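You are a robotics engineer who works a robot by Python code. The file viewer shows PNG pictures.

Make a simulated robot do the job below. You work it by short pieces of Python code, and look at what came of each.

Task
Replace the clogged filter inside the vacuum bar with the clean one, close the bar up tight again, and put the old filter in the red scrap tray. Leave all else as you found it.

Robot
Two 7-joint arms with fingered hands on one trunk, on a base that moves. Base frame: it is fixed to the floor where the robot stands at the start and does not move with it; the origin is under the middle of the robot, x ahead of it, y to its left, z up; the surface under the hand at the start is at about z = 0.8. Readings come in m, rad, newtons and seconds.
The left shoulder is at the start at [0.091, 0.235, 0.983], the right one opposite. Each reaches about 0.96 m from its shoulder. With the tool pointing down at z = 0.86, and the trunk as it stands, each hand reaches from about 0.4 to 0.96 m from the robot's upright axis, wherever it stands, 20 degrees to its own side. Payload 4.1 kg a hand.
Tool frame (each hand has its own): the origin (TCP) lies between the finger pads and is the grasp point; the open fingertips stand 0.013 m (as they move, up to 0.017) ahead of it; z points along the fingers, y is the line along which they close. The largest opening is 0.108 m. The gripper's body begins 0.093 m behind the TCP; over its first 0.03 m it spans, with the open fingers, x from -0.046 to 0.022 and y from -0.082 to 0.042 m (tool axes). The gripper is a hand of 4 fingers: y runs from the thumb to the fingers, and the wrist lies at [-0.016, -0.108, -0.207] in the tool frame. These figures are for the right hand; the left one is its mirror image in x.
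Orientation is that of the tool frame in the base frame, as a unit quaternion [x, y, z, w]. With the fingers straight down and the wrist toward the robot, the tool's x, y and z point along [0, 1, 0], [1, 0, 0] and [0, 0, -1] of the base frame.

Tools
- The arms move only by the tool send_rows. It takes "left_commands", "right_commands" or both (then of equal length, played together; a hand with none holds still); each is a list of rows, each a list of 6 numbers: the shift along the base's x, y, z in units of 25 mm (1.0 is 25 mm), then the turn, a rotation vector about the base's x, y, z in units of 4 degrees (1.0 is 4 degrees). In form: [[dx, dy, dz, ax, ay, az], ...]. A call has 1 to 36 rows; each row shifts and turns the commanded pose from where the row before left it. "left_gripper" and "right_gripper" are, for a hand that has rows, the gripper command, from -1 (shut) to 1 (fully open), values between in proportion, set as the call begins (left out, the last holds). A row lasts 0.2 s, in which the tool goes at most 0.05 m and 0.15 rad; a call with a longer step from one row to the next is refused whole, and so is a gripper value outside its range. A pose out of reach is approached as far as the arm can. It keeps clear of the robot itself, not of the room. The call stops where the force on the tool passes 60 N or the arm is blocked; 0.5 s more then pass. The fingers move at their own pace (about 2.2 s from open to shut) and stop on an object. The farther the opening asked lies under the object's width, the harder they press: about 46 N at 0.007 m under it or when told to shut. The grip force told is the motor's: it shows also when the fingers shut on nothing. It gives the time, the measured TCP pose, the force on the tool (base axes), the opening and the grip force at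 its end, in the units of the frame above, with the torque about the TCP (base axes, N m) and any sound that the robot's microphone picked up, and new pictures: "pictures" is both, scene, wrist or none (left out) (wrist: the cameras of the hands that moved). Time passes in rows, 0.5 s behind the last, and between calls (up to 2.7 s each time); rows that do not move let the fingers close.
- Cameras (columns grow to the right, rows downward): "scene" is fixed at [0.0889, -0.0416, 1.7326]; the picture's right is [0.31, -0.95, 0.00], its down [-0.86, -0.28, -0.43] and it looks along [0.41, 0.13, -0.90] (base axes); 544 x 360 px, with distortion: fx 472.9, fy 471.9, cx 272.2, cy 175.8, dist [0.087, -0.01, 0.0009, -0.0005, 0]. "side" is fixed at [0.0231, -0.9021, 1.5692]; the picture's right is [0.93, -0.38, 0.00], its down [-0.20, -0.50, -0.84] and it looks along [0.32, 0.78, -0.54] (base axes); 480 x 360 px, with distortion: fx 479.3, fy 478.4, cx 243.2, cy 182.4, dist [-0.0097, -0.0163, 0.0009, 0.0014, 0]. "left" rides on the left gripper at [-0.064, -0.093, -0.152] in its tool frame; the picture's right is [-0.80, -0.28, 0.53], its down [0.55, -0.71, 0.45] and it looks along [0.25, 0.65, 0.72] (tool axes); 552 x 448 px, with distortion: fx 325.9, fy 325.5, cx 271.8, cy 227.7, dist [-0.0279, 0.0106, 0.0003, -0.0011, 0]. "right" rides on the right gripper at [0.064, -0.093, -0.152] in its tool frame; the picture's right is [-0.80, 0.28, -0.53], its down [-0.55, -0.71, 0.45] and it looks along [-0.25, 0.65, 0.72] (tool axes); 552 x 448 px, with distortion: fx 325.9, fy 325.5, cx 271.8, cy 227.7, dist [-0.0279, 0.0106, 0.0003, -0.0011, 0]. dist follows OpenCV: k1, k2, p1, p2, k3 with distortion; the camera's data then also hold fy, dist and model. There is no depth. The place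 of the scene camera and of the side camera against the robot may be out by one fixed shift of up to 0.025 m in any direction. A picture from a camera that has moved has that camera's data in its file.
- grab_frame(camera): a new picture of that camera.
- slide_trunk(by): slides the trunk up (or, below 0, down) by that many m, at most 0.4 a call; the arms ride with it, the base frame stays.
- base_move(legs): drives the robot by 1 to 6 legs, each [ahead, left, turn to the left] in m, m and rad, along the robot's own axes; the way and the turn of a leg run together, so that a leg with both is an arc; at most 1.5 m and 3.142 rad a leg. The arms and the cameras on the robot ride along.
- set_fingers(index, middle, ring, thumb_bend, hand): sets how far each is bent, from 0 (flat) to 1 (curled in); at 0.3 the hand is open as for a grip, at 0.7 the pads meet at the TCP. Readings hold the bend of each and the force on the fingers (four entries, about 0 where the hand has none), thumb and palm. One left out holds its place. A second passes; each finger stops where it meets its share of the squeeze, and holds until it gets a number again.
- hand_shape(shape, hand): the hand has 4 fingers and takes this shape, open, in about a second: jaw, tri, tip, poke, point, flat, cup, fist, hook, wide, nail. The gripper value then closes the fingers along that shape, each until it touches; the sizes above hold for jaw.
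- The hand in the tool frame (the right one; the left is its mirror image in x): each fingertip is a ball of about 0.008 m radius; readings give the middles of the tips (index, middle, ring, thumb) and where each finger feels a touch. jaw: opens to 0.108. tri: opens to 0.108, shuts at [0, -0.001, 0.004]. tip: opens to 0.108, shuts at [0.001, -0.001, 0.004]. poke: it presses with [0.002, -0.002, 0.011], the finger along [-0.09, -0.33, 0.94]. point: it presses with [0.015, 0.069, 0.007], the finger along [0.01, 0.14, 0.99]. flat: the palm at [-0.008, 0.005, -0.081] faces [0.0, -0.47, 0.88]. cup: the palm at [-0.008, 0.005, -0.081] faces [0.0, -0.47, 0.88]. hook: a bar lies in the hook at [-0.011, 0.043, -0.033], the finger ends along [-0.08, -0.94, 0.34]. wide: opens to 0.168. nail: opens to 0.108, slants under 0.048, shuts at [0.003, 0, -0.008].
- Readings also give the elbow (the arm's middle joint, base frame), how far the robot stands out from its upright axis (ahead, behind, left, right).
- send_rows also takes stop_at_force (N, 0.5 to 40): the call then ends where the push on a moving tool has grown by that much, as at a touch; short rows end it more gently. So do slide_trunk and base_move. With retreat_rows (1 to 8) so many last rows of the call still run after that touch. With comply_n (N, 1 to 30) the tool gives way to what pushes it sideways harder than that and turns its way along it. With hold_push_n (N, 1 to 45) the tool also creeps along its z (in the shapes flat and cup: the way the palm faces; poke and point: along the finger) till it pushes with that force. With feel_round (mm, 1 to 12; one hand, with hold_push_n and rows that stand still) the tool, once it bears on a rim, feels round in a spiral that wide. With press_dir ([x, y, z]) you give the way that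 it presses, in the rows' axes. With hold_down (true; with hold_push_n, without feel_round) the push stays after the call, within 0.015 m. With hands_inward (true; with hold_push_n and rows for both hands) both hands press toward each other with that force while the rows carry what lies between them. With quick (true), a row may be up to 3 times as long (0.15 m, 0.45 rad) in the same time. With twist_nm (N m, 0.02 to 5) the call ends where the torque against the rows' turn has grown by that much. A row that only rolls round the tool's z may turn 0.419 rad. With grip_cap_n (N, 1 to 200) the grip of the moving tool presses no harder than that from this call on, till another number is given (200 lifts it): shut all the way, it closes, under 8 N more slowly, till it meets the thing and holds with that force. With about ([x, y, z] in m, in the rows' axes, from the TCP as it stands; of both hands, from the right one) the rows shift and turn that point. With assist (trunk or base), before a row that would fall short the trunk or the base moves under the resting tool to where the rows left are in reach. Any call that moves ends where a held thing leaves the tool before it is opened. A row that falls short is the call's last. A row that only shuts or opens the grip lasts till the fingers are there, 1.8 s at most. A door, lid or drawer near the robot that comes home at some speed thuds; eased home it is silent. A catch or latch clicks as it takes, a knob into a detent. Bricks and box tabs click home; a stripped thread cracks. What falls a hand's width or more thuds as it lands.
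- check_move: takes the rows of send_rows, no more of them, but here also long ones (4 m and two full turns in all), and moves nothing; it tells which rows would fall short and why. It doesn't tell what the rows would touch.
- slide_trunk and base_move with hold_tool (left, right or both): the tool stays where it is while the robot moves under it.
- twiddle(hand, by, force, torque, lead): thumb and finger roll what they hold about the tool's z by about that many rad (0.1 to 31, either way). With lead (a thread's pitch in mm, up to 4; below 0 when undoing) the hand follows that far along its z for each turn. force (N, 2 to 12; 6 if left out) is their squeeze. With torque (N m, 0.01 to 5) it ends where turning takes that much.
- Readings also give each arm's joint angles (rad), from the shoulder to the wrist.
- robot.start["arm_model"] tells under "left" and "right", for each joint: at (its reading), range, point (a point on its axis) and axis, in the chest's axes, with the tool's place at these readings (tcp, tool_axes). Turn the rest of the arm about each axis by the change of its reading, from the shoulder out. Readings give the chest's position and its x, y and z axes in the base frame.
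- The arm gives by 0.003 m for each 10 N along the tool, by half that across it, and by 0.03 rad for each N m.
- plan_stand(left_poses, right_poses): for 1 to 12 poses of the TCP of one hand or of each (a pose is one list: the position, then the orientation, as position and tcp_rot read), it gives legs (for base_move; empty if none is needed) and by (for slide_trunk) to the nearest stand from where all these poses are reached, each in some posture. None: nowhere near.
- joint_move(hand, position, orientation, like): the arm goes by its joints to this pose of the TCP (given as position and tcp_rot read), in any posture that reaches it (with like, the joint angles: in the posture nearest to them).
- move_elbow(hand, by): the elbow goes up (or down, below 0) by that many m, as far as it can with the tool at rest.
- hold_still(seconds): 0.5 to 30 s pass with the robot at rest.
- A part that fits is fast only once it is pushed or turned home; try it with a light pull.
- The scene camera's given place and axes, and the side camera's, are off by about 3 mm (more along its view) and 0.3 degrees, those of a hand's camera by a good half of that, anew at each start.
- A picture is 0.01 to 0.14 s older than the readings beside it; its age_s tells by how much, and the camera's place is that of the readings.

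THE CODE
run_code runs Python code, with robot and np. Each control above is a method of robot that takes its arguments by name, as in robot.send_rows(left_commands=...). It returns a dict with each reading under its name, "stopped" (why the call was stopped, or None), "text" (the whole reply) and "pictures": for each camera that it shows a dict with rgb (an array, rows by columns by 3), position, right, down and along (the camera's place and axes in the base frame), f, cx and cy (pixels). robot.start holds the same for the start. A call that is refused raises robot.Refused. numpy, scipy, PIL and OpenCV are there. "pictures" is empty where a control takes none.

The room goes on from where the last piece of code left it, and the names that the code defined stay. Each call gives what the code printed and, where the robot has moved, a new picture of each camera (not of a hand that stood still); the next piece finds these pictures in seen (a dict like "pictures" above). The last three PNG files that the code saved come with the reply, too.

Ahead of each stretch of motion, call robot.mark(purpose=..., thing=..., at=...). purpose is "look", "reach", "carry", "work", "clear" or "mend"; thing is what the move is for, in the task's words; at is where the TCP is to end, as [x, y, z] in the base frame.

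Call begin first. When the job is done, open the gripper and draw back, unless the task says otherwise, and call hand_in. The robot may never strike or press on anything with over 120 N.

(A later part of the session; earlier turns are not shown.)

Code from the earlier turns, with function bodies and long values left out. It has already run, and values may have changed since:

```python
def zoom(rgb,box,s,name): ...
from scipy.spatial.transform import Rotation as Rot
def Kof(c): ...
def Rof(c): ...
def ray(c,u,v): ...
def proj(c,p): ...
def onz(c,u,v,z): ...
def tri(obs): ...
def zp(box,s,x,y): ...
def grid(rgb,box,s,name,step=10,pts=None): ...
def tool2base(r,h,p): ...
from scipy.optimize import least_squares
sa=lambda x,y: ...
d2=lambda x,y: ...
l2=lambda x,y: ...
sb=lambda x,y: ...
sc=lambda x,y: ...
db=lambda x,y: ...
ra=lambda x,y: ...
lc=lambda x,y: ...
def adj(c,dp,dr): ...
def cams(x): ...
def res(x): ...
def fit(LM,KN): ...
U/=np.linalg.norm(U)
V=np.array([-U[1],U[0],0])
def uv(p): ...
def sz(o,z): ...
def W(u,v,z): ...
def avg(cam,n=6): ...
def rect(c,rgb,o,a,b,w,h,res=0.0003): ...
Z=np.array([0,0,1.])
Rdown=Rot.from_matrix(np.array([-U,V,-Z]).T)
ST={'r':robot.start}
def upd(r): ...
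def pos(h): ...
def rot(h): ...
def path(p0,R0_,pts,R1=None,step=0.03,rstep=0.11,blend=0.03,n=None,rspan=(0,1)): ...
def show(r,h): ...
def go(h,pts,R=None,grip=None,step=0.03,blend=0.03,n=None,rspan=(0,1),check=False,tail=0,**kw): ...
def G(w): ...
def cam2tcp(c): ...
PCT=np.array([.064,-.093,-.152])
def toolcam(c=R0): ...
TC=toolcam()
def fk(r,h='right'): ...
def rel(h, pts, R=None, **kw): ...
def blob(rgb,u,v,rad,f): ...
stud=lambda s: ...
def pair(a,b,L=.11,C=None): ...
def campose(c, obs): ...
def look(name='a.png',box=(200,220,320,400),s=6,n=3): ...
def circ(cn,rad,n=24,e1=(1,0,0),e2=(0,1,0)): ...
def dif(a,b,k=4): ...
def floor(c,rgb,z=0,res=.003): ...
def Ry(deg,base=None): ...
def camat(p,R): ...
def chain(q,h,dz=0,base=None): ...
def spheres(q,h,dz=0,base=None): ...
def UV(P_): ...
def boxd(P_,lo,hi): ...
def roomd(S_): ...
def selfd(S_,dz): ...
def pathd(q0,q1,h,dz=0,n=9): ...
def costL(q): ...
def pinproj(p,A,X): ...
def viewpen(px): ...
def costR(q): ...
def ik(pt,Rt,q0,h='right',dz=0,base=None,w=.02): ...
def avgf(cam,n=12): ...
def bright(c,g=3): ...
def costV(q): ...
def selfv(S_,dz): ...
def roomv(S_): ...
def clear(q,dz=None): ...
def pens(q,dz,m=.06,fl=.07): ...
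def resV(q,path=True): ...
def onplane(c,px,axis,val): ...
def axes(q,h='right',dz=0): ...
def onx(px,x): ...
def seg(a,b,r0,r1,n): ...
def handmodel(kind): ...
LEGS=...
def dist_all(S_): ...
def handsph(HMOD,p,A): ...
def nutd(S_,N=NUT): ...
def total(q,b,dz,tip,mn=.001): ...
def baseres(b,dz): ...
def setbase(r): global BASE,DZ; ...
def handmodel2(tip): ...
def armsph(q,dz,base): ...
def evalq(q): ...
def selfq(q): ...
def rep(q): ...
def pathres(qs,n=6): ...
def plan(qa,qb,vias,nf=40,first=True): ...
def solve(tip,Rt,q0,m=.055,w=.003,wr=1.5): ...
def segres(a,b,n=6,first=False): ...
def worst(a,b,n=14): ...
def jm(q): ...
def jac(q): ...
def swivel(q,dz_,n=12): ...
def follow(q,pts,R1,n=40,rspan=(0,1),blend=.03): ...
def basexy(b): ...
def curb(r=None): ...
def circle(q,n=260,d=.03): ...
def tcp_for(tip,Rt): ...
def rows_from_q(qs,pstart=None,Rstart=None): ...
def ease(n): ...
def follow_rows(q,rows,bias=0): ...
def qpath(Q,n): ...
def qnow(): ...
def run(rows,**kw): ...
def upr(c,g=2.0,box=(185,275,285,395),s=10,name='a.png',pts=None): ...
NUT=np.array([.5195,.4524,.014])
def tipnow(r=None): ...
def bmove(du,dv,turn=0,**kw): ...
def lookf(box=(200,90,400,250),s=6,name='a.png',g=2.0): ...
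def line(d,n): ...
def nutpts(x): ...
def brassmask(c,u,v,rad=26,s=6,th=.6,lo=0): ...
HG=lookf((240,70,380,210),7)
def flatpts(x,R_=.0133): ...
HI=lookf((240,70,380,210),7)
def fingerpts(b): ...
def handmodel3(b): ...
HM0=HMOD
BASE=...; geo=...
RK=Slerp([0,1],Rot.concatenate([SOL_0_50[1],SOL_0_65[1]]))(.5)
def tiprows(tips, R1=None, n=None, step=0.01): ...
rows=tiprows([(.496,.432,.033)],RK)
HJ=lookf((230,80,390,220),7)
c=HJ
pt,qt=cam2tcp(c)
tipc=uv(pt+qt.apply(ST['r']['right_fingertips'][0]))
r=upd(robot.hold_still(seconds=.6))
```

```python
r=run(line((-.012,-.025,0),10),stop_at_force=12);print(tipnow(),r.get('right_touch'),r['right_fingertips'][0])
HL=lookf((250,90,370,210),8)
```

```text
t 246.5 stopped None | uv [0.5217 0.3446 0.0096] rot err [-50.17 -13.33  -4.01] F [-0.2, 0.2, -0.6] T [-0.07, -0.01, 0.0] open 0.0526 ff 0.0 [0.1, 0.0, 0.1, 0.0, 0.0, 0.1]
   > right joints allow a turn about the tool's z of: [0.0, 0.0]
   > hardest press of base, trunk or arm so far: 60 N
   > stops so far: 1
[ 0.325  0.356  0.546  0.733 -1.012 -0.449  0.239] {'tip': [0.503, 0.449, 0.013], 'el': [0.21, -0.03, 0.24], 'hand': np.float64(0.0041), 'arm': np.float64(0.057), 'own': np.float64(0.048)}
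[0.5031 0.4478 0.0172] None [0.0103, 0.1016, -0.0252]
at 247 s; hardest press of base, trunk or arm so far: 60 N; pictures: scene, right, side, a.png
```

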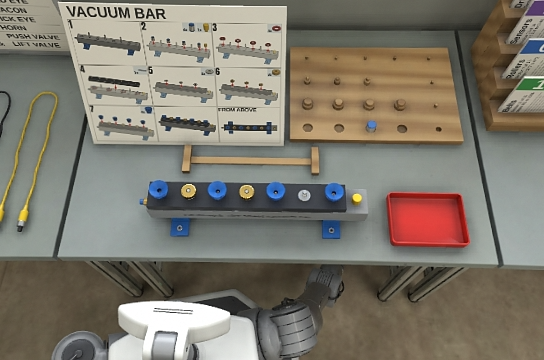

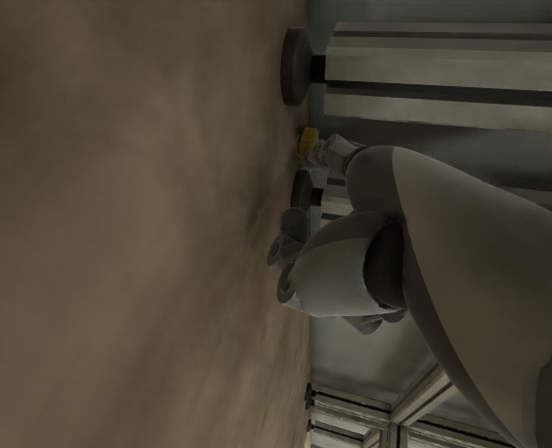

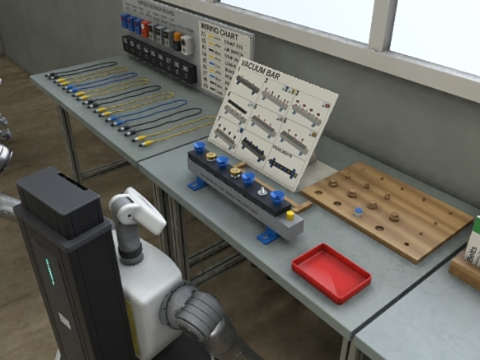

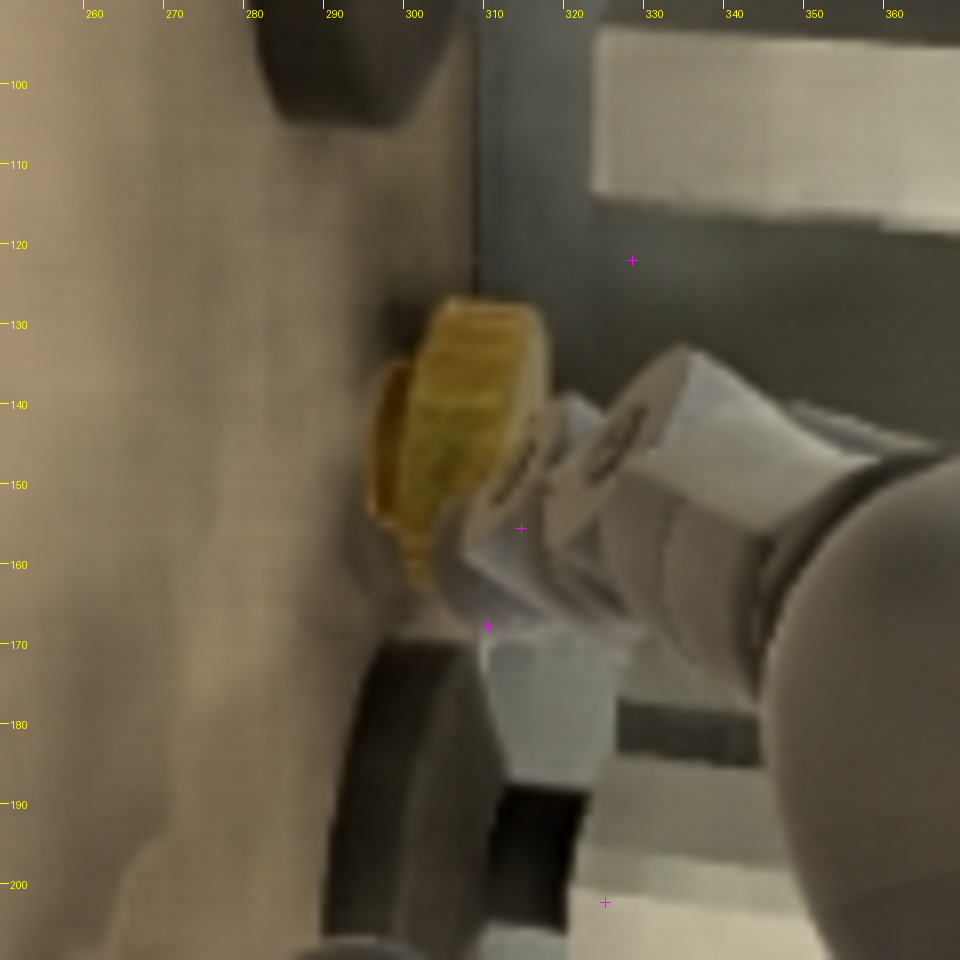

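```python
def handmodel4(b):
    M,Pp,Dp,T=fingerpts(b);H=seg(T,Dp,.007,.009,4)+seg((Dp+Pp)/2,Pp,.009,.0105,2)+seg(Pp+(M-Pp)*.2,M,.0105,.013,5)
    for x,tp in((-.009,(-.011,-.008,-.0606)),(-.028,(-.028,-.010,-.066))):
        H+=seg((x,.022,-.083),(x,.024,-.04),.013,.0105,4)+seg((x,.0,-.035),tp,.0095,.008,3)
    H+=seg((.011,.0335,-.0286),(.008,.003,-.033),.009,.013,3)+seg((.006,-.01,-.042),(.004,-.023,-.053),.013,.016,2)+seg((.002,-.03,-.068),(-.002,-.035,-.10),.019,.022,3)
    for x in(.003,-.03): H+=seg((x,.008,-.092),(x*.7-.005,-.05,-.14),.021,.024,4)
    H+=seg((-.016,-.07,-.157),(-.016,-.122,-.225),.043,.047,3)
    H+=[np.r_[PCT,.024],np.r_[.035,-.09,-.165,.015]]
    return np.array(H)
NFL=np.array([.504,.461]);LEGS[0]=([.423,.4315,0],[.464,.473,.8])
qN=qnow();bN=curb();OPT={}
for bend in(.22,.30,.38):
  for dz in(-.40,-.46):
    HMOD=handmodel4(bend);DZ=dz;fdir=HMOD[0,:3]-HMOD[3,:3];fdir/=np.linalg.norm(fdir);pal=np.array([0,-fdir[2],fdir[1]])
    MG=np.minimum(.003+.06*np.linalg.norm(HMOD[:,:3]-HMOD[0,:3],axis=1),.016)
    def f(x):
        global BASE
        BASE=basexy([x[7],bN[1]+x[8],bN[2]]);q=x[:7];Sa_,Sh,p,A=evalq(q);al,az,ro=geo(A);T=np.r_[NFL+.022*np.array([np.sin(.45),np.cos(.45)]),.009]
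        return np.r_[3*(UV(Sh[:1])[0]-T),np.maximum(0,MG-dist_all(Sh))[1:],.7*np.maximum(0,.035-dist_all(Sa_)),.3*np.maximum(0,.02-selfq(q)),.01*(al-1.0),.002*(q-qN)*[1,1,1,3,.3,1,.3],.02*(x[7]-bN[0]),.1*x[8]]
    s=least_squares(f,np.r_[qN+[0,0,0,0,.8,0,0],bN[0]+.03,0]);f(s.x);Sa_,Sh,p,A=evalq(s.x[:7]);d=dist_all(Sh);k=np.argsort(d)[1:7]
    print(bend,dz,np.degrees(geo(A)).round(),s.x.round(2),rep(s.x[:7]),k,d[k].round(4),d[-5:].round(3),UV(p)[5].round(3),np.degrees((Rot.from_matrix(A)*Rdown.inv()).as_rotvec()).round(1))
    OPT[bend,dz]=(s.x,Rot.from_matrix(A))
HMOD=HM0;setbase(ST['r']);print(qN,bN)
```

```text
0.22 -0.4 [31. 34. 51.] [ 0.38  0.4   0.59  0.69 -0.07 -0.09 -0.62 -0.1   0.  ] {'tip': [0.514, 0.48, 0.009], 'el': [0.24, -0.01, 0.26], 'hand': np.float64(0.0023), 'arm': np.float64(0.052), 'own': np.float64(0.068)} [27 21  1  7  8 26] [0.0044 0.0045 0.0064 0.0068 0.0069 0.0075] [0.054 0.035 0.015 0.016 0.054] [0.435 0.24  0.129] [-35.1 -29.    5. ]
0.22 -0.46 [42. 32.  4.] [ 0.37  0.46  0.54  0.83 -0.12 -0.42  0.43 -0.15 -0.  ] {'tip': [0.514, 0.48, 0.01], 'el': [0.21, -0.01, 0.21], 'hand': np.float64(0.0023), 'arm': np.float64(0.068), 'own': np.float64(0.053)} [ 0  9 22  8 15 26] [0.0033 0.0044 0.0047 0.0054 0.0057 0.0059] [0.052 0.028 0.011 0.072 0.087] [0.404 0.257 0.138] [  3.  -20.8 -34.6]
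0.3 -0.4 [47. 27.  6.] [ 0.45  0.34  0.76  0.67 -0.26 -0.16  0.31 -0.1   0.  ] {'tip': [0.514, 0.481, 0.009], 'el': [0.22, 0.01, 0.26], 'hand': np.float64(0.0022), 'arm': np.float64(0.063), 'own': np.float64(0.07)} [27 22  9  1 10 28] [0.0061 0.0074 0.0078 0.0083 0.0086 0.0088] [0.057 0.035 0.015 0.068 0.088] [0.415 0.252 0.13 ] [  4.7 -24.5 -32.5]
0.3 -0.46 [47. 27.  7.] [ 0.35  0.48  0.49  0.82 -0.09 -0.32  0.46 -0.14 -0.  ] {'tip': [0.514, 0.481, 0.009], 'el': [0.22, -0.02, 0.2], 'hand': np.float64(0.0022), 'arm': np.float64(0.069), 'own': np.float64(0.052)} [27 22  9  1 10 28] [0.0061 0.0074 0.0077 0.0083 0.0086 0.0088] [0.057 0.035 0.015 0.068 0.088] [0.414 0.253 0.13 ] [  4.8 -24.5 -32.7]
0.38 -0.4 [53. 15. 24.] [ 0.44  0.37  0.72  0.68  0.06 -0.15  0.23 -0.1   0.  ] {'tip': [0.514, 0.481, 0.009], 'el': [0.23, 0.01, 0.26], 'hand': np.float64(0.002), 'arm': np.float64(0.045), 'own': np.float64(0.076)} [21 22  1 27 14  2] [0.0072 0.0079 0.0088 0.0089 0.0106 0.011 ] [0.056 0.037 0.016 0.081 0.078] [0.428 0.25  0.127] [ 14.3 -25.4 -36.9]
0.38 -0.46 [54. 22. 16.] [ 0.36  0.47  0.51  0.8  -0.16 -0.28  0.6  -0.14 -0.  ] {'tip': [0.514, 0.481, 0.009], 'el': [0.23, -0.01, 0.21], 'hand': np.float64(0.002), 'arm': np.float64(0.067), 'own': np.float64(0.053)} [27 21  1 10 22 28] [0.0069 0.0071 0.0088 0.0106 0.0111 0.0115] [0.056 0.035 0.016 0.076 0.083] [0.416 0.256 0.129] [  9.  -26.1 -36.1]
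[ 0.325  0.356  0.546  0.733 -1.012 -0.449  0.239] [-0.1239 -0.3245  0.1862]
at 247 s; hardest press of base, trunk or arm so far: 60 N; pictures: none, as the robot has not moved
```

```python
xH,RH=OPT[.3,-.4];H30=handmodel4(.3)
pH=W(.514,.481,.009)-RH.apply(H30[0,:3]);dirH=np.sin(.47)*U+np.cos(.47)*V
HMOD=handmodel4(0)
p0=pos('right')
rows=path(p0,rot('right'),[p0-.04*dirH+.012*Z,pH-.065*dirH+.006*Z],RH,rspan=(.15,1),rstep=.07,blend=.02)
qs=follow_rows(qnow(),rows)
def rep2(q):
    d=dist_all(evalq(q)[1]);k=np.argsort(d)[:3];return (rep(q),k.tolist(),d[k].round(4).tolist(),d[-5:].round(3).tolist())
for q in qs[::3]+qs[-1:]: print('  ',q.round(2),*rep2(q))
print(robot.check_move(right_commands=rows)['text'])
HMOD=handmodel4(.12)
for q in follow(qs[-1],[pH+.003*Z],RH,n=8)[::2]: print(' in',q.round(2),*rep2(q))
HMOD=H30;print(*rep2(q))
```

```text
[ 0.32  0.36  0.55  0.73 -1.01 -0.45  0.24] {'tip': [0.503, 0.449, 0.014], 'el': [0.21, -0.03, 0.24], 'hand': np.float64(0.0072), 'arm': np.float64(0.057), 'own': np.float64(0.048)} [0, 25, 26] [0.0072, 0.0085, 0.0089] [0.042, 0.033, 0.04, 0.027, 0.067]
   [ 0.31  0.34  0.55  0.77 -0.99 -0.46  0.21] {'tip': [0.501, 0.445, 0.016], 'el': [0.2, -0.04, 0.24], 'hand': np.float64(0.0085), 'arm': np.float64(0.059), 'own': np.float64(0.042)} [0, 25, 26] [0.0085, 0.0098, 0.0103] [0.041, 0.033, 0.041, 0.029, 0.069]
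   [ 0.28  0.31  0.56  0.88 -0.89 -0.49  0.11] {'tip': [0.496, 0.433, 0.022], 'el': [0.2, -0.05, 0.23], 'hand': np.float64(0.0152), 'arm': np.float64(0.067), 'own': np.float64(0.027)} [0, 25, 26] [0.0152, 0.0152, 0.0154] [0.037, 0.032, 0.042, 0.035, 0.075]
   [ 0.23  0.26  0.59  1.05 -0.65 -0.51  0.04] {'tip': [0.493, 0.42, 0.041], 'el': [0.19, -0.07, 0.22], 'hand': np.float64(0.0197), 'arm': np.float64(0.087), 'own': np.float64(0.009)} [42, 1, 2] [0.0197, 0.0228, 0.0239] [0.025, 0.02, 0.031, 0.053, 0.091]
   [ 0.24  0.25  0.62  1.07 -0.52 -0.48  0.08] {'tip': [0.49, 0.426, 0.05], 'el': [0.18, -0.07, 0.22], 'hand': np.float64(0.0173), 'arm': np.float64(0.083), 'own': np.float64(0.007)} [42, 1, 2] [0.0173, 0.0177, 0.0184] [0.026, 0.017, 0.025, 0.061, 0.096]
   [ 0.25  0.25  0.66  1.06 -0.4  -0.43  0.13] {'tip': [0.492, 0.432, 0.055], 'el': [0.18, -0.07, 0.22], 'hand': np.float64(0.0154), 'arm': np.float64(0.078), 'own': np.float64(0.01)} [2, 1, 3] [0.0154, 0.0167, 0.0172] [0.03, 0.018, 0.02, 0.067, 0.096]
   [ 0.26  0.25  0.68  1.04 -0.27 -0.38  0.19] {'tip': [0.495, 0.437, 0.058], 'el': [0.18, -0.06, 0.22], 'hand': np.float64(0.0157), 'arm': np.float64(0.076), 'own': np.float64(0.012)} [2, 3, 27] [0.0157, 0.0158, 0.0161] [0.039, 0.023, 0.019, 0.071, 0.096]
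   [ 0.27  0.25  0.69  1.01 -0.15 -0.32  0.23] {'tip': [0.498, 0.439, 0.057], 'el': [0.18, -0.06, 0.22], 'hand': np.float64(0.0121), 'arm': np.float64(0.077), 'own': np.float64(0.015)} [27, 28, 22] [0.0121, 0.015, 0.0154] [0.049, 0.032, 0.023, 0.072, 0.094]
   [ 0.27  0.25  0.69  1.   -0.11 -0.3   0.25] {'tip': [0.499, 0.44, 0.057], 'el': [0.18, -0.06, 0.22], 'hand': np.float64(0.0106), 'arm': np.float64(0.078), 'own': np.float64(0.016)} [27, 22, 28] [0.0106, 0.012, 0.0133] [0.053, 0.036, 0.026, 0.072, 0.092]
   [ 0.27  0.25  0.69  1.   -0.11 -0.3   0.25] {'tip': [0.499, 0.44, 0.057], 'el': [0.18, -0.06, 0.22], 'hand': np.float64(0.0106), 'arm': np.float64(0.078), 'own': np.float64(0.016)} [27, 22, 28] [0.0106, 0.012, 0.0133] [0.053, 0.036, 0.026, 0.072, 0.092]
every row is in reach
right fingertips at the last pose, as now bent (base frame): [[0.972, -0.23, 0.059], [0.855, -0.22, 0.045], [0.847, -0.235, 0.048], [0.911, -0.212, 0.035]]
 in [ 0.27  0.25  0.69  1.   -0.11 -0.3   0.25] {'tip': [0.495, 0.436, 0.038], 'el': [0.18, -0.06, 0.22], 'hand': np.float64(0.0106), 'arm': np.float64(0.078), 'own': np.float64(0.016)} [27, 22, 28] [0.0106, 0.012, 0.0133] [0.053, 0.036, 0.026, 0.072, 0.092]
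 in [ 0.3   0.28  0.7   0.94 -0.11 -0.28  0.24] {'tip': [0.5, 0.446, 0.038], 'el': [0.19, -0.05, 0.23], 'hand': np.float64(0.0103), 'arm': np.float64(0.074), 'own': np.float64(0.027)} [27, 22, 28] [0.0103, 0.0117, 0.013] [0.053, 0.034, 0.023, 0.072, 0.092]
 in [ 0.37  0.32  0.72  0.81 -0.12 -0.23  0.23] {'tip': [0.509, 0.464, 0.037], 'el': [0.2, -0.02, 0.24], 'hand': np.float64(0.0098), 'arm': np.float64(0.066), 'own': np.float64(0.05)} [27, 22, 28] [0.0098, 0.0111, 0.0124] [0.053, 0.033, 0.018, 0.072, 0.091]
 in [ 0.44  0.38  0.74  0.65 -0.12 -0.16  0.21] {'tip': [0.519, 0.483, 0.037], 'el': [0.21, 0.01, 0.27], 'hand': np.float64(0.008), 'arm': np.float64(0.059), 'own': np.float64(0.078)} [1, 0, 27] [0.008, 0.0081, 0.0092] [0.054, 0.032, 0.014, 0.071, 0.087]
 in [ 0.49  0.42  0.76  0.54 -0.13 -0.11  0.19] {'tip': [0.524, 0.493, 0.036], 'el': [0.22, 0.03, 0.28], 'hand': np.float64(0.0059), 'arm': np.float64(0.055), 'own': np.float64(0.097)} [0, 2, 9] [0.0059, 0.0072, 0.0082] [0.054, 0.032, 0.013, 0.071, 0.086]
{'tip': [0.514, 0.481, 0.012], 'el': [0.22, 0.03, 0.28], 'hand': np.float64(0.005), 'arm': np.float64(0.055), 'own': np.float64(0.097)} [0, 9, 27] [0.005, 0.008, 0.0083] [0.054, 0.032, 0.013, 0.071, 0.086]
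at 247 s; hardest press of base, trunk or arm so far: 60 N; pictures: scene, side
```

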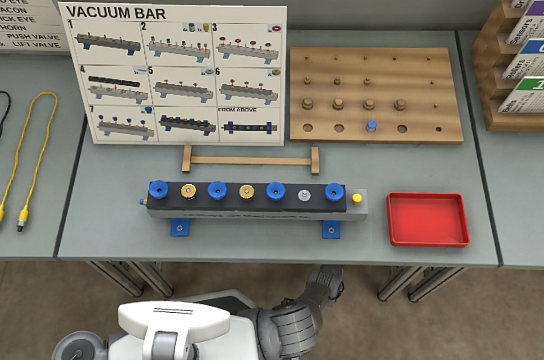

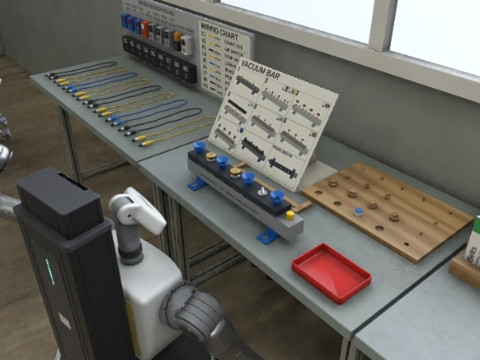

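```python
HMOD=handmodel4(0)
r=run(rows,stop_at_force=5);print(tipnow())
if r['stopped'] is None:
    r=upd(robot.set_fingers(index=0.17,hand='right'));r=upd(robot.hold_still(seconds=.5));print(r['right_fingertips'],r['right_bend'],tipnow(),fingerpts(.17)[3])
    HMOD=handmodel4(.17)
HM_=lookf((180,80,400,300),5)
```

```text
t 252.1 stopped None | uv [ 0.4619  0.3659 -0.0073] rot err [  4.41 -24.52 -32.33] F [0.0, 0.2, 0.7] T [0.02, 0.02, 0.05] open 0.0536 ff 0.1 [0.1, 0.1, 0.0, 0.1, 0.0, 0.0]
   > right joints allow a turn about the tool's z of: [0.349, -0.698]
   > hardest press of base, trunk or arm so far: 60 N
   > stops so far: 1
[ 0.281  0.255  0.707  0.991 -0.101 -0.298  0.218] {'tip': [0.5, 0.441, 0.055], 'el': [0.18, -0.06, 0.22], 'hand': np.float64(0.0091), 'arm': np.float64(0.076), 'own': np.float64(0.018)}
[0.4993 0.441  0.0586]
[[0.0098, 0.0778, -0.0045], [-0.0112, -0.0081, -0.0606], [-0.0277, -0.0099, -0.0663], [0.0114, 0.0335, -0.0286]] [0.19, 0.99, 1.0, 0.99] [0.4924 0.4282 0.0293] [ 0.012   0.0834 -0.0044]
at 254 s; hardest press of base, trunk or arm so far: 60 N; pictures: scene, right, side, a.png
```

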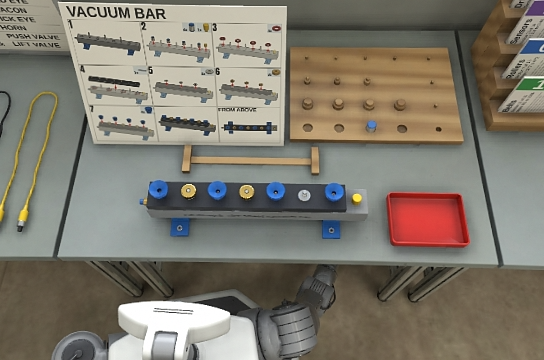

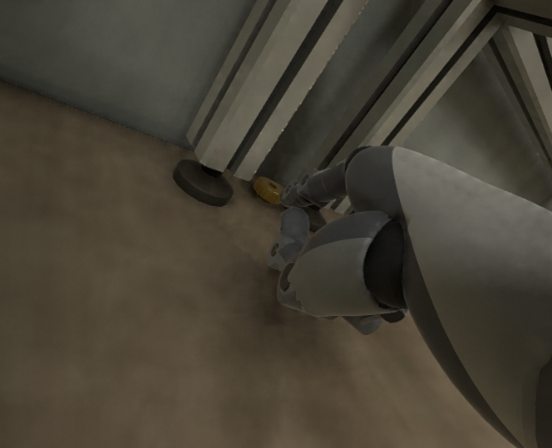

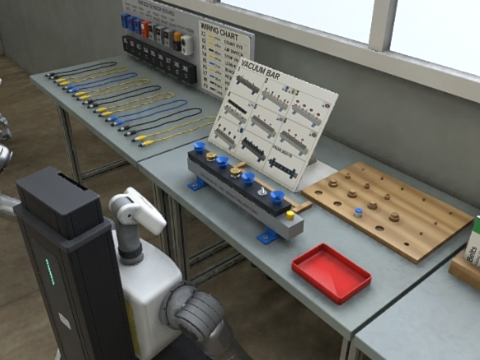

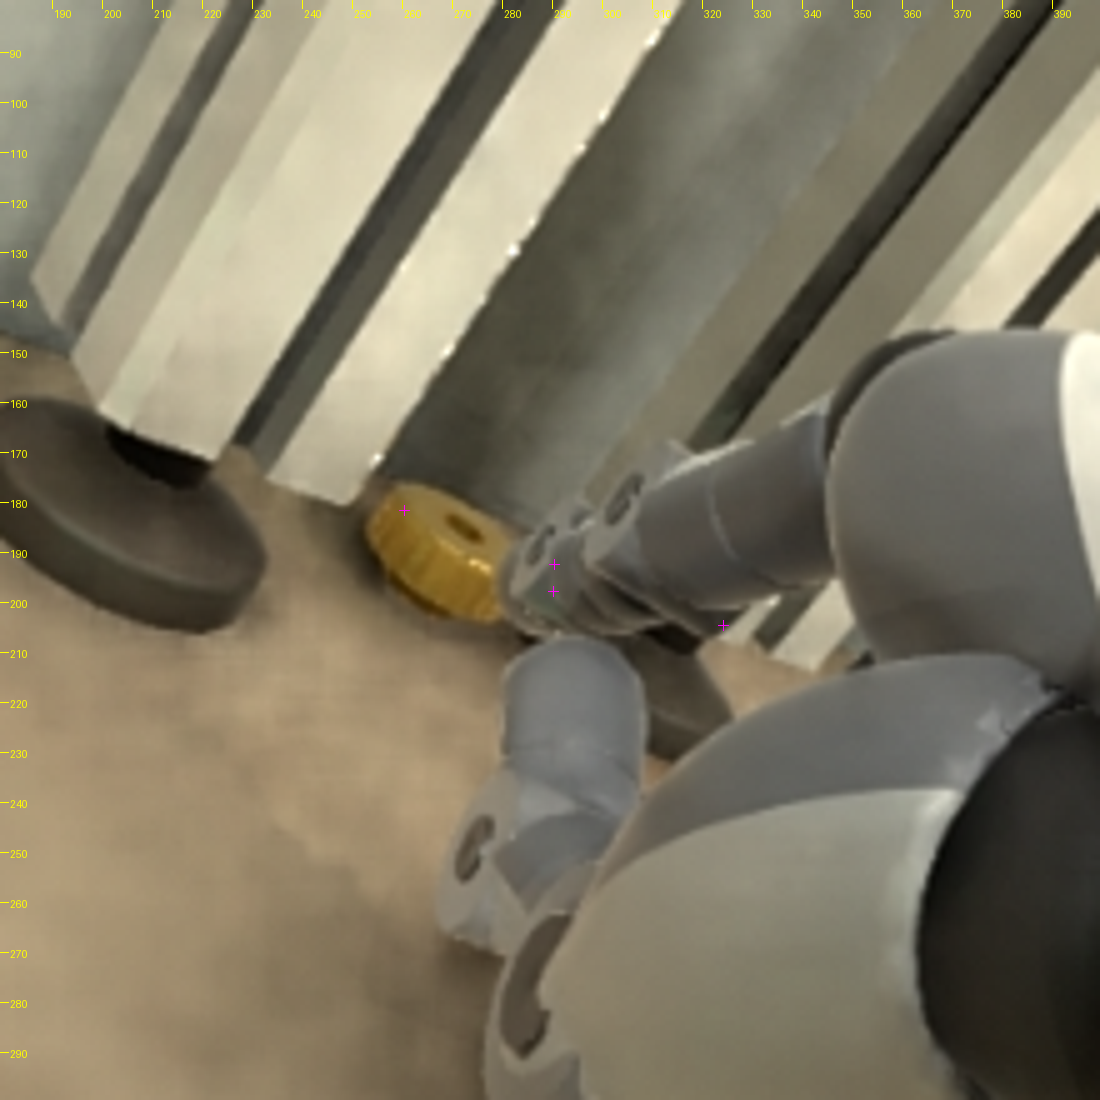

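```python
c=HM_;pt,qt=cam2tcp(c);tipc=uv(pt+qt.apply(ST['r']['right_fingertips'][0]));print('tip',tipc,onplane(c,(289.5,195.5),1,tipc[1]))
for z in(.012,.0135,.015): print(onplane(c,(272,184.5),2,z))
print('leg1',onplane(c,(250,180),2,.026),onplane(c,(227.5,171),2,.026),'tri',uv(tri([(HJ,298.7,140.3),(HM_,272,184.5)])[0]))
for t in np.linspace(0,1,5):
    print(uv(pt)+t*np.array([.026,.058,0]), np.round(dist_all(handsph(HMOD,pt+t*(.026*U+.058*V),qt.as_matrix()))[[0,1,2,3,6,7,8,9,10,21,22,27,41,42,43]],3))
```

```text
tip [0.4928 0.4293 0.0285] [0.4938 0.4293 0.0262]
[0.5104 0.4704 0.012 ]
[0.5073 0.4669 0.0135]
[0.5042 0.4633 0.015 ]
leg1 [0.4589 0.4321 0.026 ] [0.4417 0.4335 0.026 ] tri [0.5112 0.4711 0.0117]
[ 0.4624  0.3668 -0.0081] [0.023 0.018 0.016 0.016 0.032 0.039 0.046 0.052 0.059 0.026 0.012 0.011 0.052 0.034 0.024]
[ 0.4689  0.3813 -0.0081] [0.023 0.025 0.02  0.016 0.02  0.025 0.031 0.038 0.044 0.026 0.012 0.011 0.052 0.032 0.02 ]
[ 0.4754  0.3958 -0.0081] [0.016 0.019 0.023 0.022 0.011 0.013 0.018 0.023 0.03  0.026 0.012 0.011 0.052 0.031 0.017]
[ 0.4819  0.4103 -0.0081] [0.011 0.013 0.016 0.019 0.012 0.009 0.008 0.011 0.016 0.026 0.012 0.011 0.052 0.03  0.014]
[ 0.4884  0.4248 -0.0081] [0.006 0.011 0.011 0.013 0.019 0.014 0.009 0.005 0.005 0.012 0.012 0.006 0.052 0.03  0.011]
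at 254 s; hardest press of base, trunk or arm so far: 60 N; pictures: none, as the robot has not moved
```

```python
r=run(line((.026,.0605,0),14)+line((0,0,-.003),2),stop_at_force=3);print(tipnow(),r.get('right_touch'),r['right_fingertips'][0])
HN=lookf((230,140,350,260),8,'b.png')
if r['stopped'] is None:
    r=upd(robot.set_fingers(index=0.36,hand='right'));r=upd(robot.hold_still(seconds=.8));show(r,'right');print(r['right_fingertips'],r['right_bend'],tipnow())
    HO=lookf((230,140,350,260),8)
```

```text
t 257.2 stopped None | uv [ 0.488   0.4263 -0.0089] rot err [  4.41 -24.52 -32.33] F [0.0, 0.4, 0.5] T [0.02, 0.0, -0.01] open 0.0352 ff 0.0 [0.0, 0.0, 0.0, 0.0, 0.0, 0.0]
   > right joints allow a turn about the tool's z of: [0.0, 0.0]
   > hardest press of base, trunk or arm so far: 60 N
   > stops so far: 1
[ 0.52   0.421  0.799  0.499 -0.141 -0.091  0.152] {'tip': [0.519, 0.495, 0.028], 'el': [0.21, 0.03, 0.29], 'hand': np.float64(0.0031), 'arm': np.float64(0.056), 'own': np.float64(0.103)}
[0.5185 0.4888 0.0278] None [0.0098, 0.0778, -0.0045]
t 258.9 stopped None | uv [ 0.4888  0.4276 -0.0068] rot err [  4.48 -25.03 -32.33] F [2.8, -0.3, 2.6] T [0.0, -0.22, -0.01] open 0.0292 ff 2.4 [3.7, 0.0, 0.1, 0.0, 0.0, 0.1]
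   > left_mean force: [-0.15, 0.13, -0.13]
   > right_mean force: [1.7, -0.6, 3.75]
   > right_touch: [[0.009, 0.0625, 0.006], -, -, -]
   > hardest press of base, trunk or arm so far: 60 N
   > stops so far: 1
[[0.0091, 0.0649, 0.0019], [-0.0112, -0.0081, -0.0606], [-0.0277, -0.0099, -0.0663], [0.0114, 0.0335, -0.0286]] [0.27, 0.99, 1.0, 0.99] [0.5143 0.4821 0.0193]
at 259 s; hardest press of base, trunk or arm so far: 60 N; pictures: scene, right, side, b.png, a.png
```

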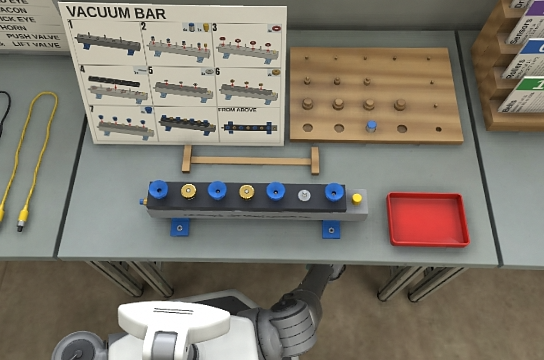

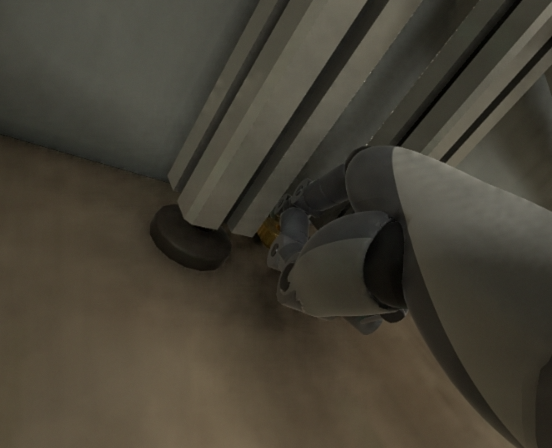

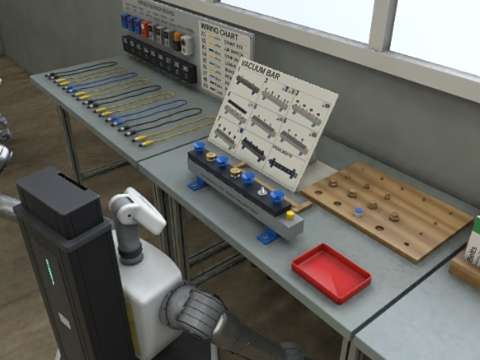

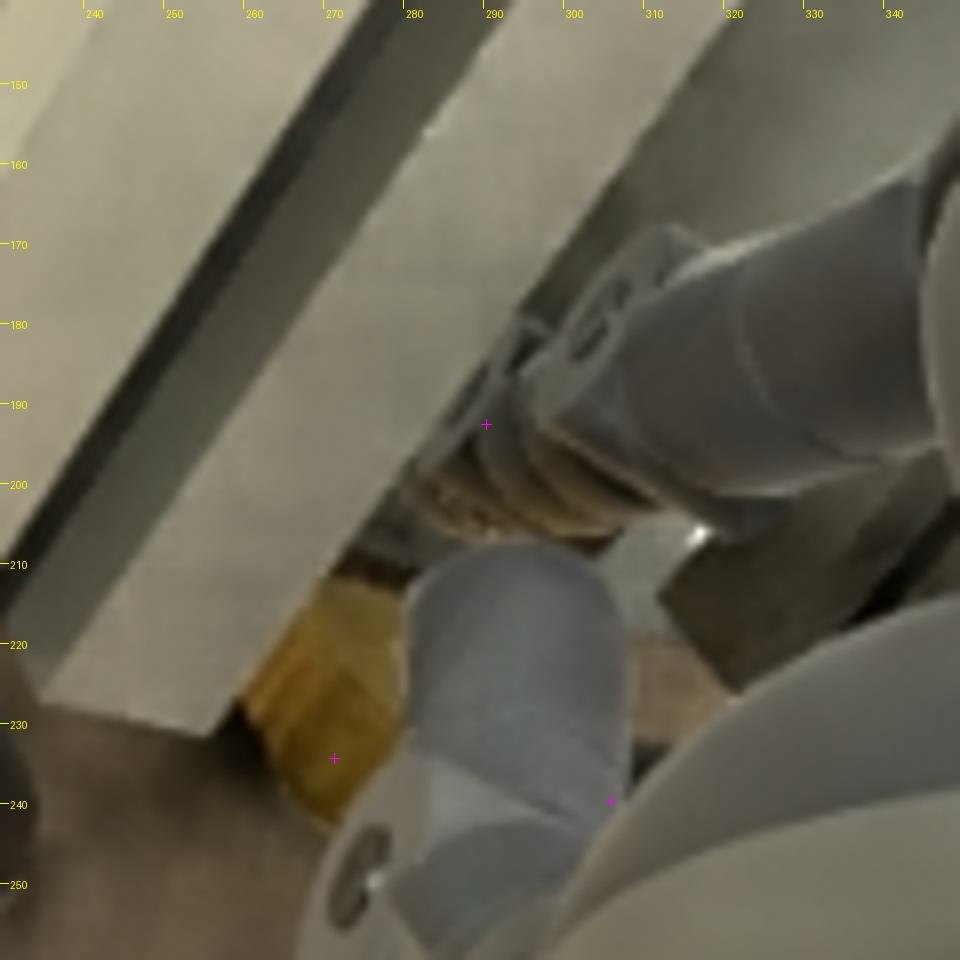

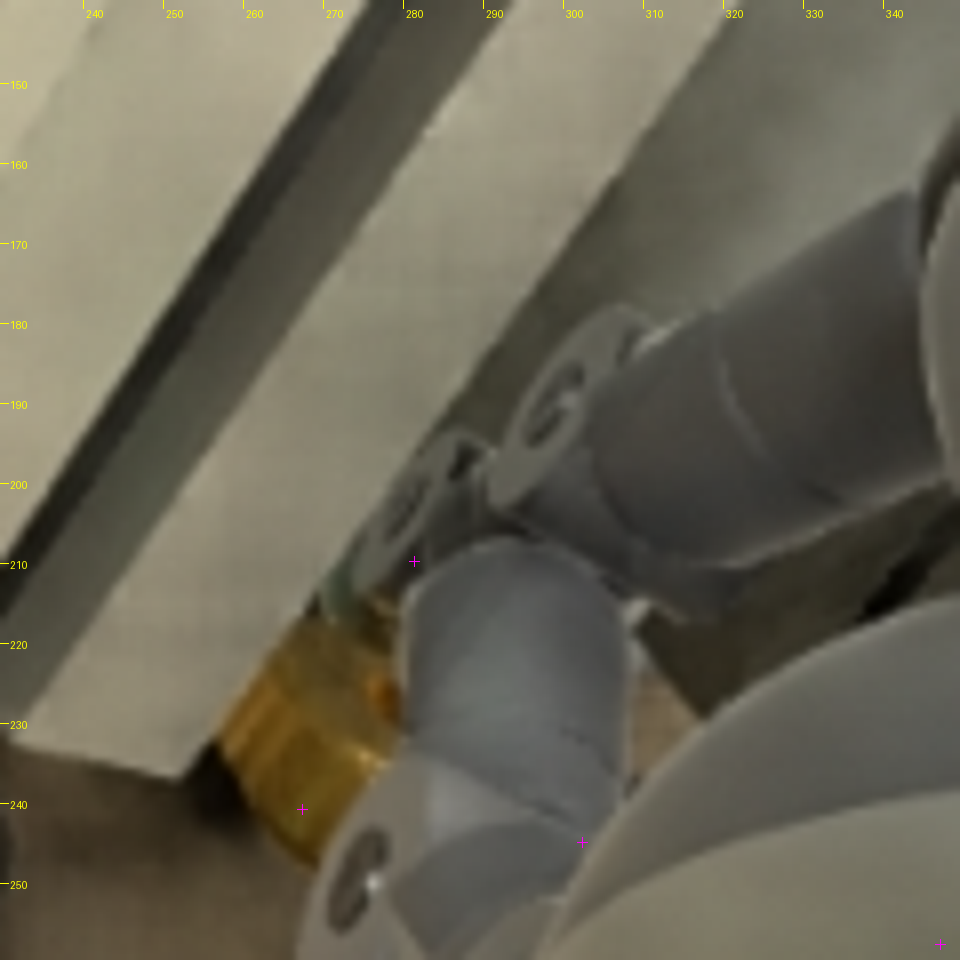

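```python
import inspect
c=avgf('right',10)
from PIL import Image
Image.fromarray(np.clip(bright(c,2.0),0,255).astype(np.uint8)).resize((1104,896),Image.LANCZOS).save('b.png')
lookf()
print(tipnow(),NUT,rep2(qnow()),LEGS)
print(uv(c['position']))
```

```text
[0.5143 0.4821 0.0193] [0.5195 0.4524 0.014 ] ({'tip': [0.521, 0.496, 0.032], 'el': [0.21, 0.03, 0.29], 'hand': np.float64(0.003), 'arm': np.float64(0.054), 'own': np.float64(0.103)}, [0, 10, 27], [0.003, 0.0039, 0.0041], [0.053, 0.031, 0.013, 0.071, 0.086]) [([0.423, 0.4315, 0], [0.464, 0.473, 0.8]), ([0.53, 0.4315, 0], [0.57, 0.473, 0.8]), ([0.421, -0.033, 0], [0.467, 0.013, 0.8]), ([0.529, -0.033, 0], [0.575, 0.013, 0.8]), ([0.423, 0, 0.2], [0.463, 0.44, 0.244]), ([0.529, 0, 0.2], [0.571, 0.44, 0.244]), ([-0.33, 0.425, 0.2], [0.44, 0.469, 0.244]), ([0.55, 0.425, 0.2], [1.3, 0.469, 0.244]), ([-3, 0.506, -1], [3, 1, 2]), ([-3, -3, -1], [3, 3, 0]), ([-3, -0.11, 0.76], [3, 0.6, 0.83]), ([-3, -0.033, 0.71], [3, 0.6, 0.8]), ([-0.48, -0.04, 0], [-0.3, 0.03, 0.8]), ([-0.48, 0, 0.19], [-0.3, 0.5, 0.26])]
[0.3618 0.3323 0.0959]
at 259 s; hardest press of base, trunk or arm so far: 60 N; pictures: b.png, a.png
```

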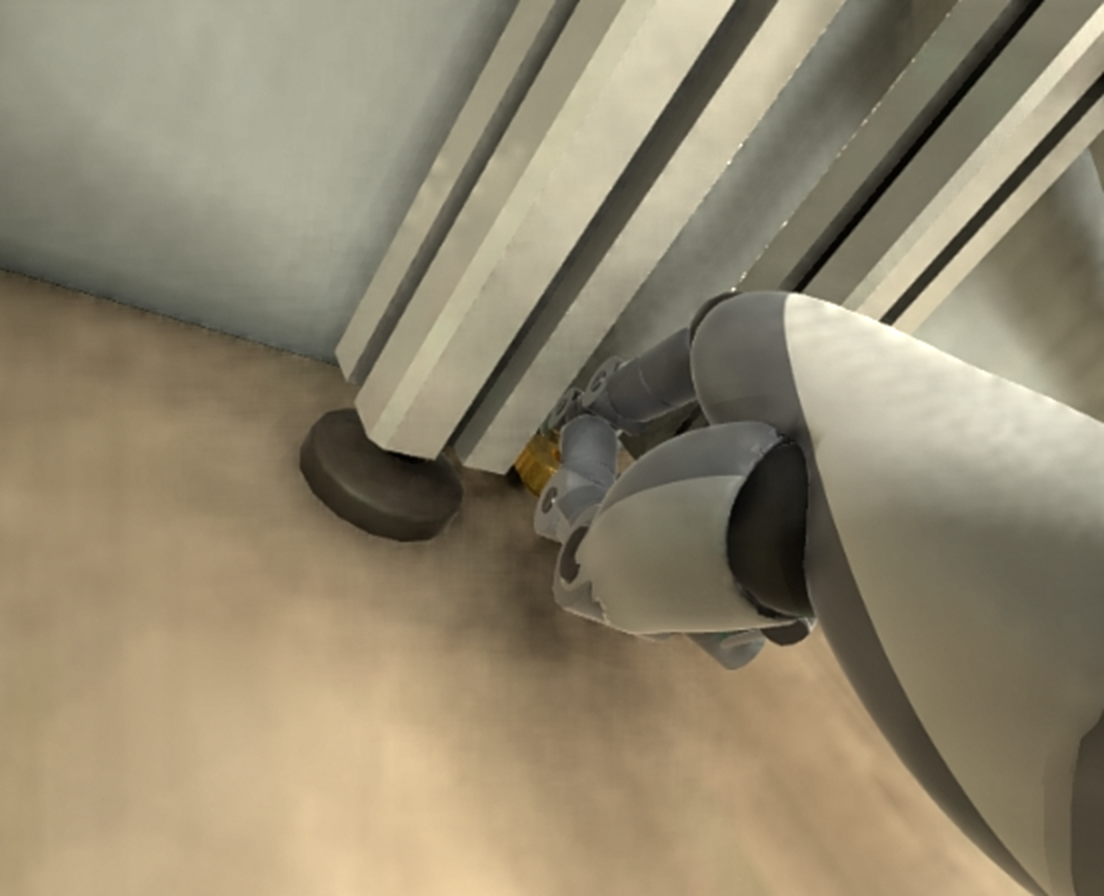

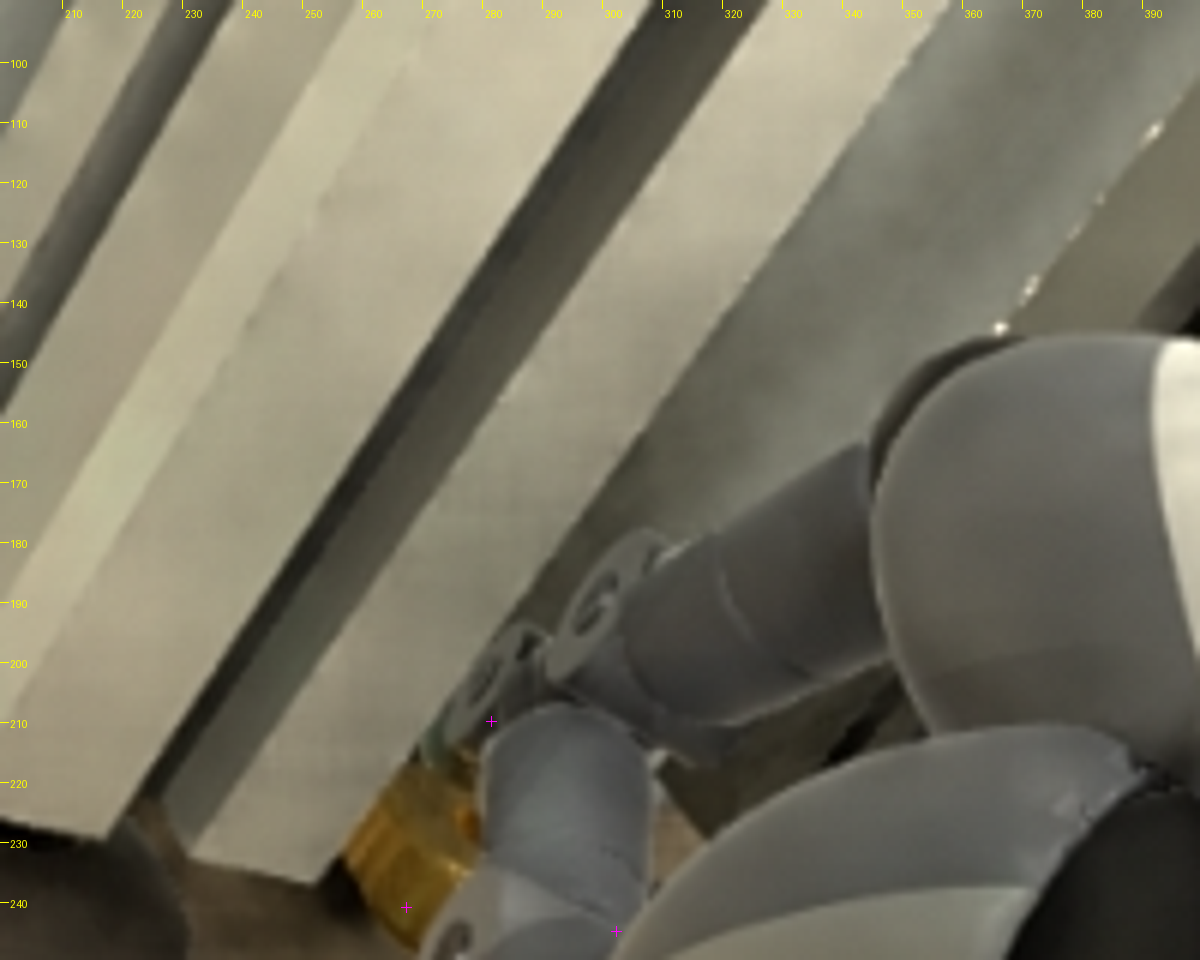

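```python
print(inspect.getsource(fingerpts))
r=ST['r']
for b in [.2,.27,.32,.36,.42,.5,.6]:
    P_=[uv(tool2base(r,'right',p)) for p in fingerpts(b)]
    d=P_[3]-P_[2];d2=P_[2]-P_[1]
    print(b,[p.round(4).tolist() for p in P_],'pitch',np.degrees(np.arctan2(-d[2],np.hypot(d[0],d[1]))).round(1),np.degrees(np.arctan2(-d2[2],np.hypot(d2[0],d2[1]))).round(1))
for px in [(278,226),(257,230),(268,217)]:
    print(px,uv(onz(c,px,.0135)))
print(proj(TC,r['right_fingertips'][0]))
grid(bright(c,2.5),(245,195,305,255),16,'a.png',5)
```

```text
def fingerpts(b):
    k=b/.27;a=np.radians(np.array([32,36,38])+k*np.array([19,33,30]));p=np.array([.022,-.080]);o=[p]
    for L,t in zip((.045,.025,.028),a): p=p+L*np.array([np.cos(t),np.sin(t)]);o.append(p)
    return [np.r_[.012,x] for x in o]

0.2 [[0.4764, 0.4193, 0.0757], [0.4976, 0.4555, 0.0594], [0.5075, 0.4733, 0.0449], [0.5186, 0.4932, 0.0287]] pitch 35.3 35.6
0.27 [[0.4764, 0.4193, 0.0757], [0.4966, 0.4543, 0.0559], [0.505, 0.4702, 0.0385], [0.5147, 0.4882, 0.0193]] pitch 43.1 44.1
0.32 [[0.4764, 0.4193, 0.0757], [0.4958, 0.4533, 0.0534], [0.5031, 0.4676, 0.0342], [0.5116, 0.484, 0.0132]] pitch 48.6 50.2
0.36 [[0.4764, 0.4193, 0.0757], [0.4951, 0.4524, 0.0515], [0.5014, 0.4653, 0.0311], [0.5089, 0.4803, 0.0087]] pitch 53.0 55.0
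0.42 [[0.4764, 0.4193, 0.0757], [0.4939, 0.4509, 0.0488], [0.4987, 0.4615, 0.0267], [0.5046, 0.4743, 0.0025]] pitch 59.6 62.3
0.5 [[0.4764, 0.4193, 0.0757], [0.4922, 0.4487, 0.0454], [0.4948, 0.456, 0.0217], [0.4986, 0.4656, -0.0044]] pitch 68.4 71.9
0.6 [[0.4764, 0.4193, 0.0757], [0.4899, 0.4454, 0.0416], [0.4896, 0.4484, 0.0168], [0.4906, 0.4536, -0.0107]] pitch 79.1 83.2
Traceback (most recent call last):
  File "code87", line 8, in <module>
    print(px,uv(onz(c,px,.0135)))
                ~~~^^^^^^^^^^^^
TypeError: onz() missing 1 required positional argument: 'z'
at 259 s; hardest press of base, trunk or arm so far: 60 N; pictures: none, as the robot has not moved
```

```python
for px in [(278,226),(257,230),(268,217)]:
    print(px,uv(onz(c,px[0],px[1],.0135)))
print(proj(TC,r['right_fingertips'][0]))
grid(bright(c,2.5),(245,195,305,255),16,'a.png',5)
```

```text
(278, 226) [0.5073 0.4687 0.0135]
(257, 230) [0.4836 0.4581 0.0135]
(268, 217) [0.5027 0.4767 0.0135]
[281.4205 209.7585]
at 259 s; hardest press of base, trunk or arm so far: 60 N; pictures: a.png
```

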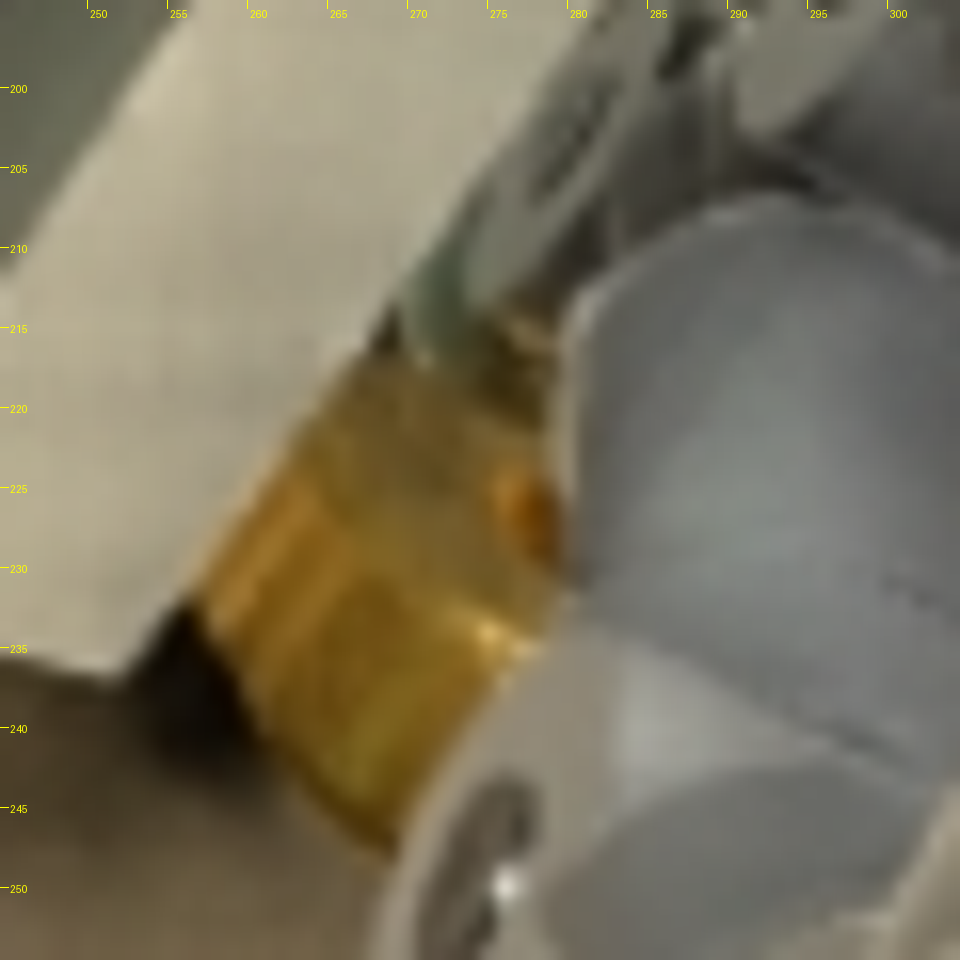

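```python
HMOD=handmodel4(.32)
rows=line((.0026,.0054,0),3)+[[0]*6]*3
qs=follow_rows(qnow(),rows)
print(rep2(qnow()));print(rep2(qs[-1]))
print(robot.check_move(right_commands=rows)['text'][:300])
```

```text
({'tip': [0.512, 0.485, 0.012], 'el': [0.21, 0.03, 0.29], 'hand': np.float64(0.0039), 'arm': np.float64(0.054), 'own': np.float64(0.103)}, [10, 27, 9], [0.0039, 0.0041, 0.0048], [0.053, 0.031, 0.013, 0.071, 0.086])
({'tip': [0.515, 0.49, 0.012], 'el': [0.22, 0.05, 0.3], 'hand': np.float64(0.0029), 'arm': np.float64(0.052), 'own': np.float64(0.117)}, [21, 10, 27], [0.0029, 0.0034, 0.0044], [0.053, 0.031, 0.012, 0.071, 0.085])
every row is in reach
right fingertips at the last pose, as now bent (base frame): [[1.022, -0.231, 0.016], [0.927, -0.228, 0.042], [0.919, -0.243, 0.045], [0.983, -0.22, 0.032]]
at 259 s; hardest press of base, trunk or arm so far: 60 N; pictures: scene, side
```

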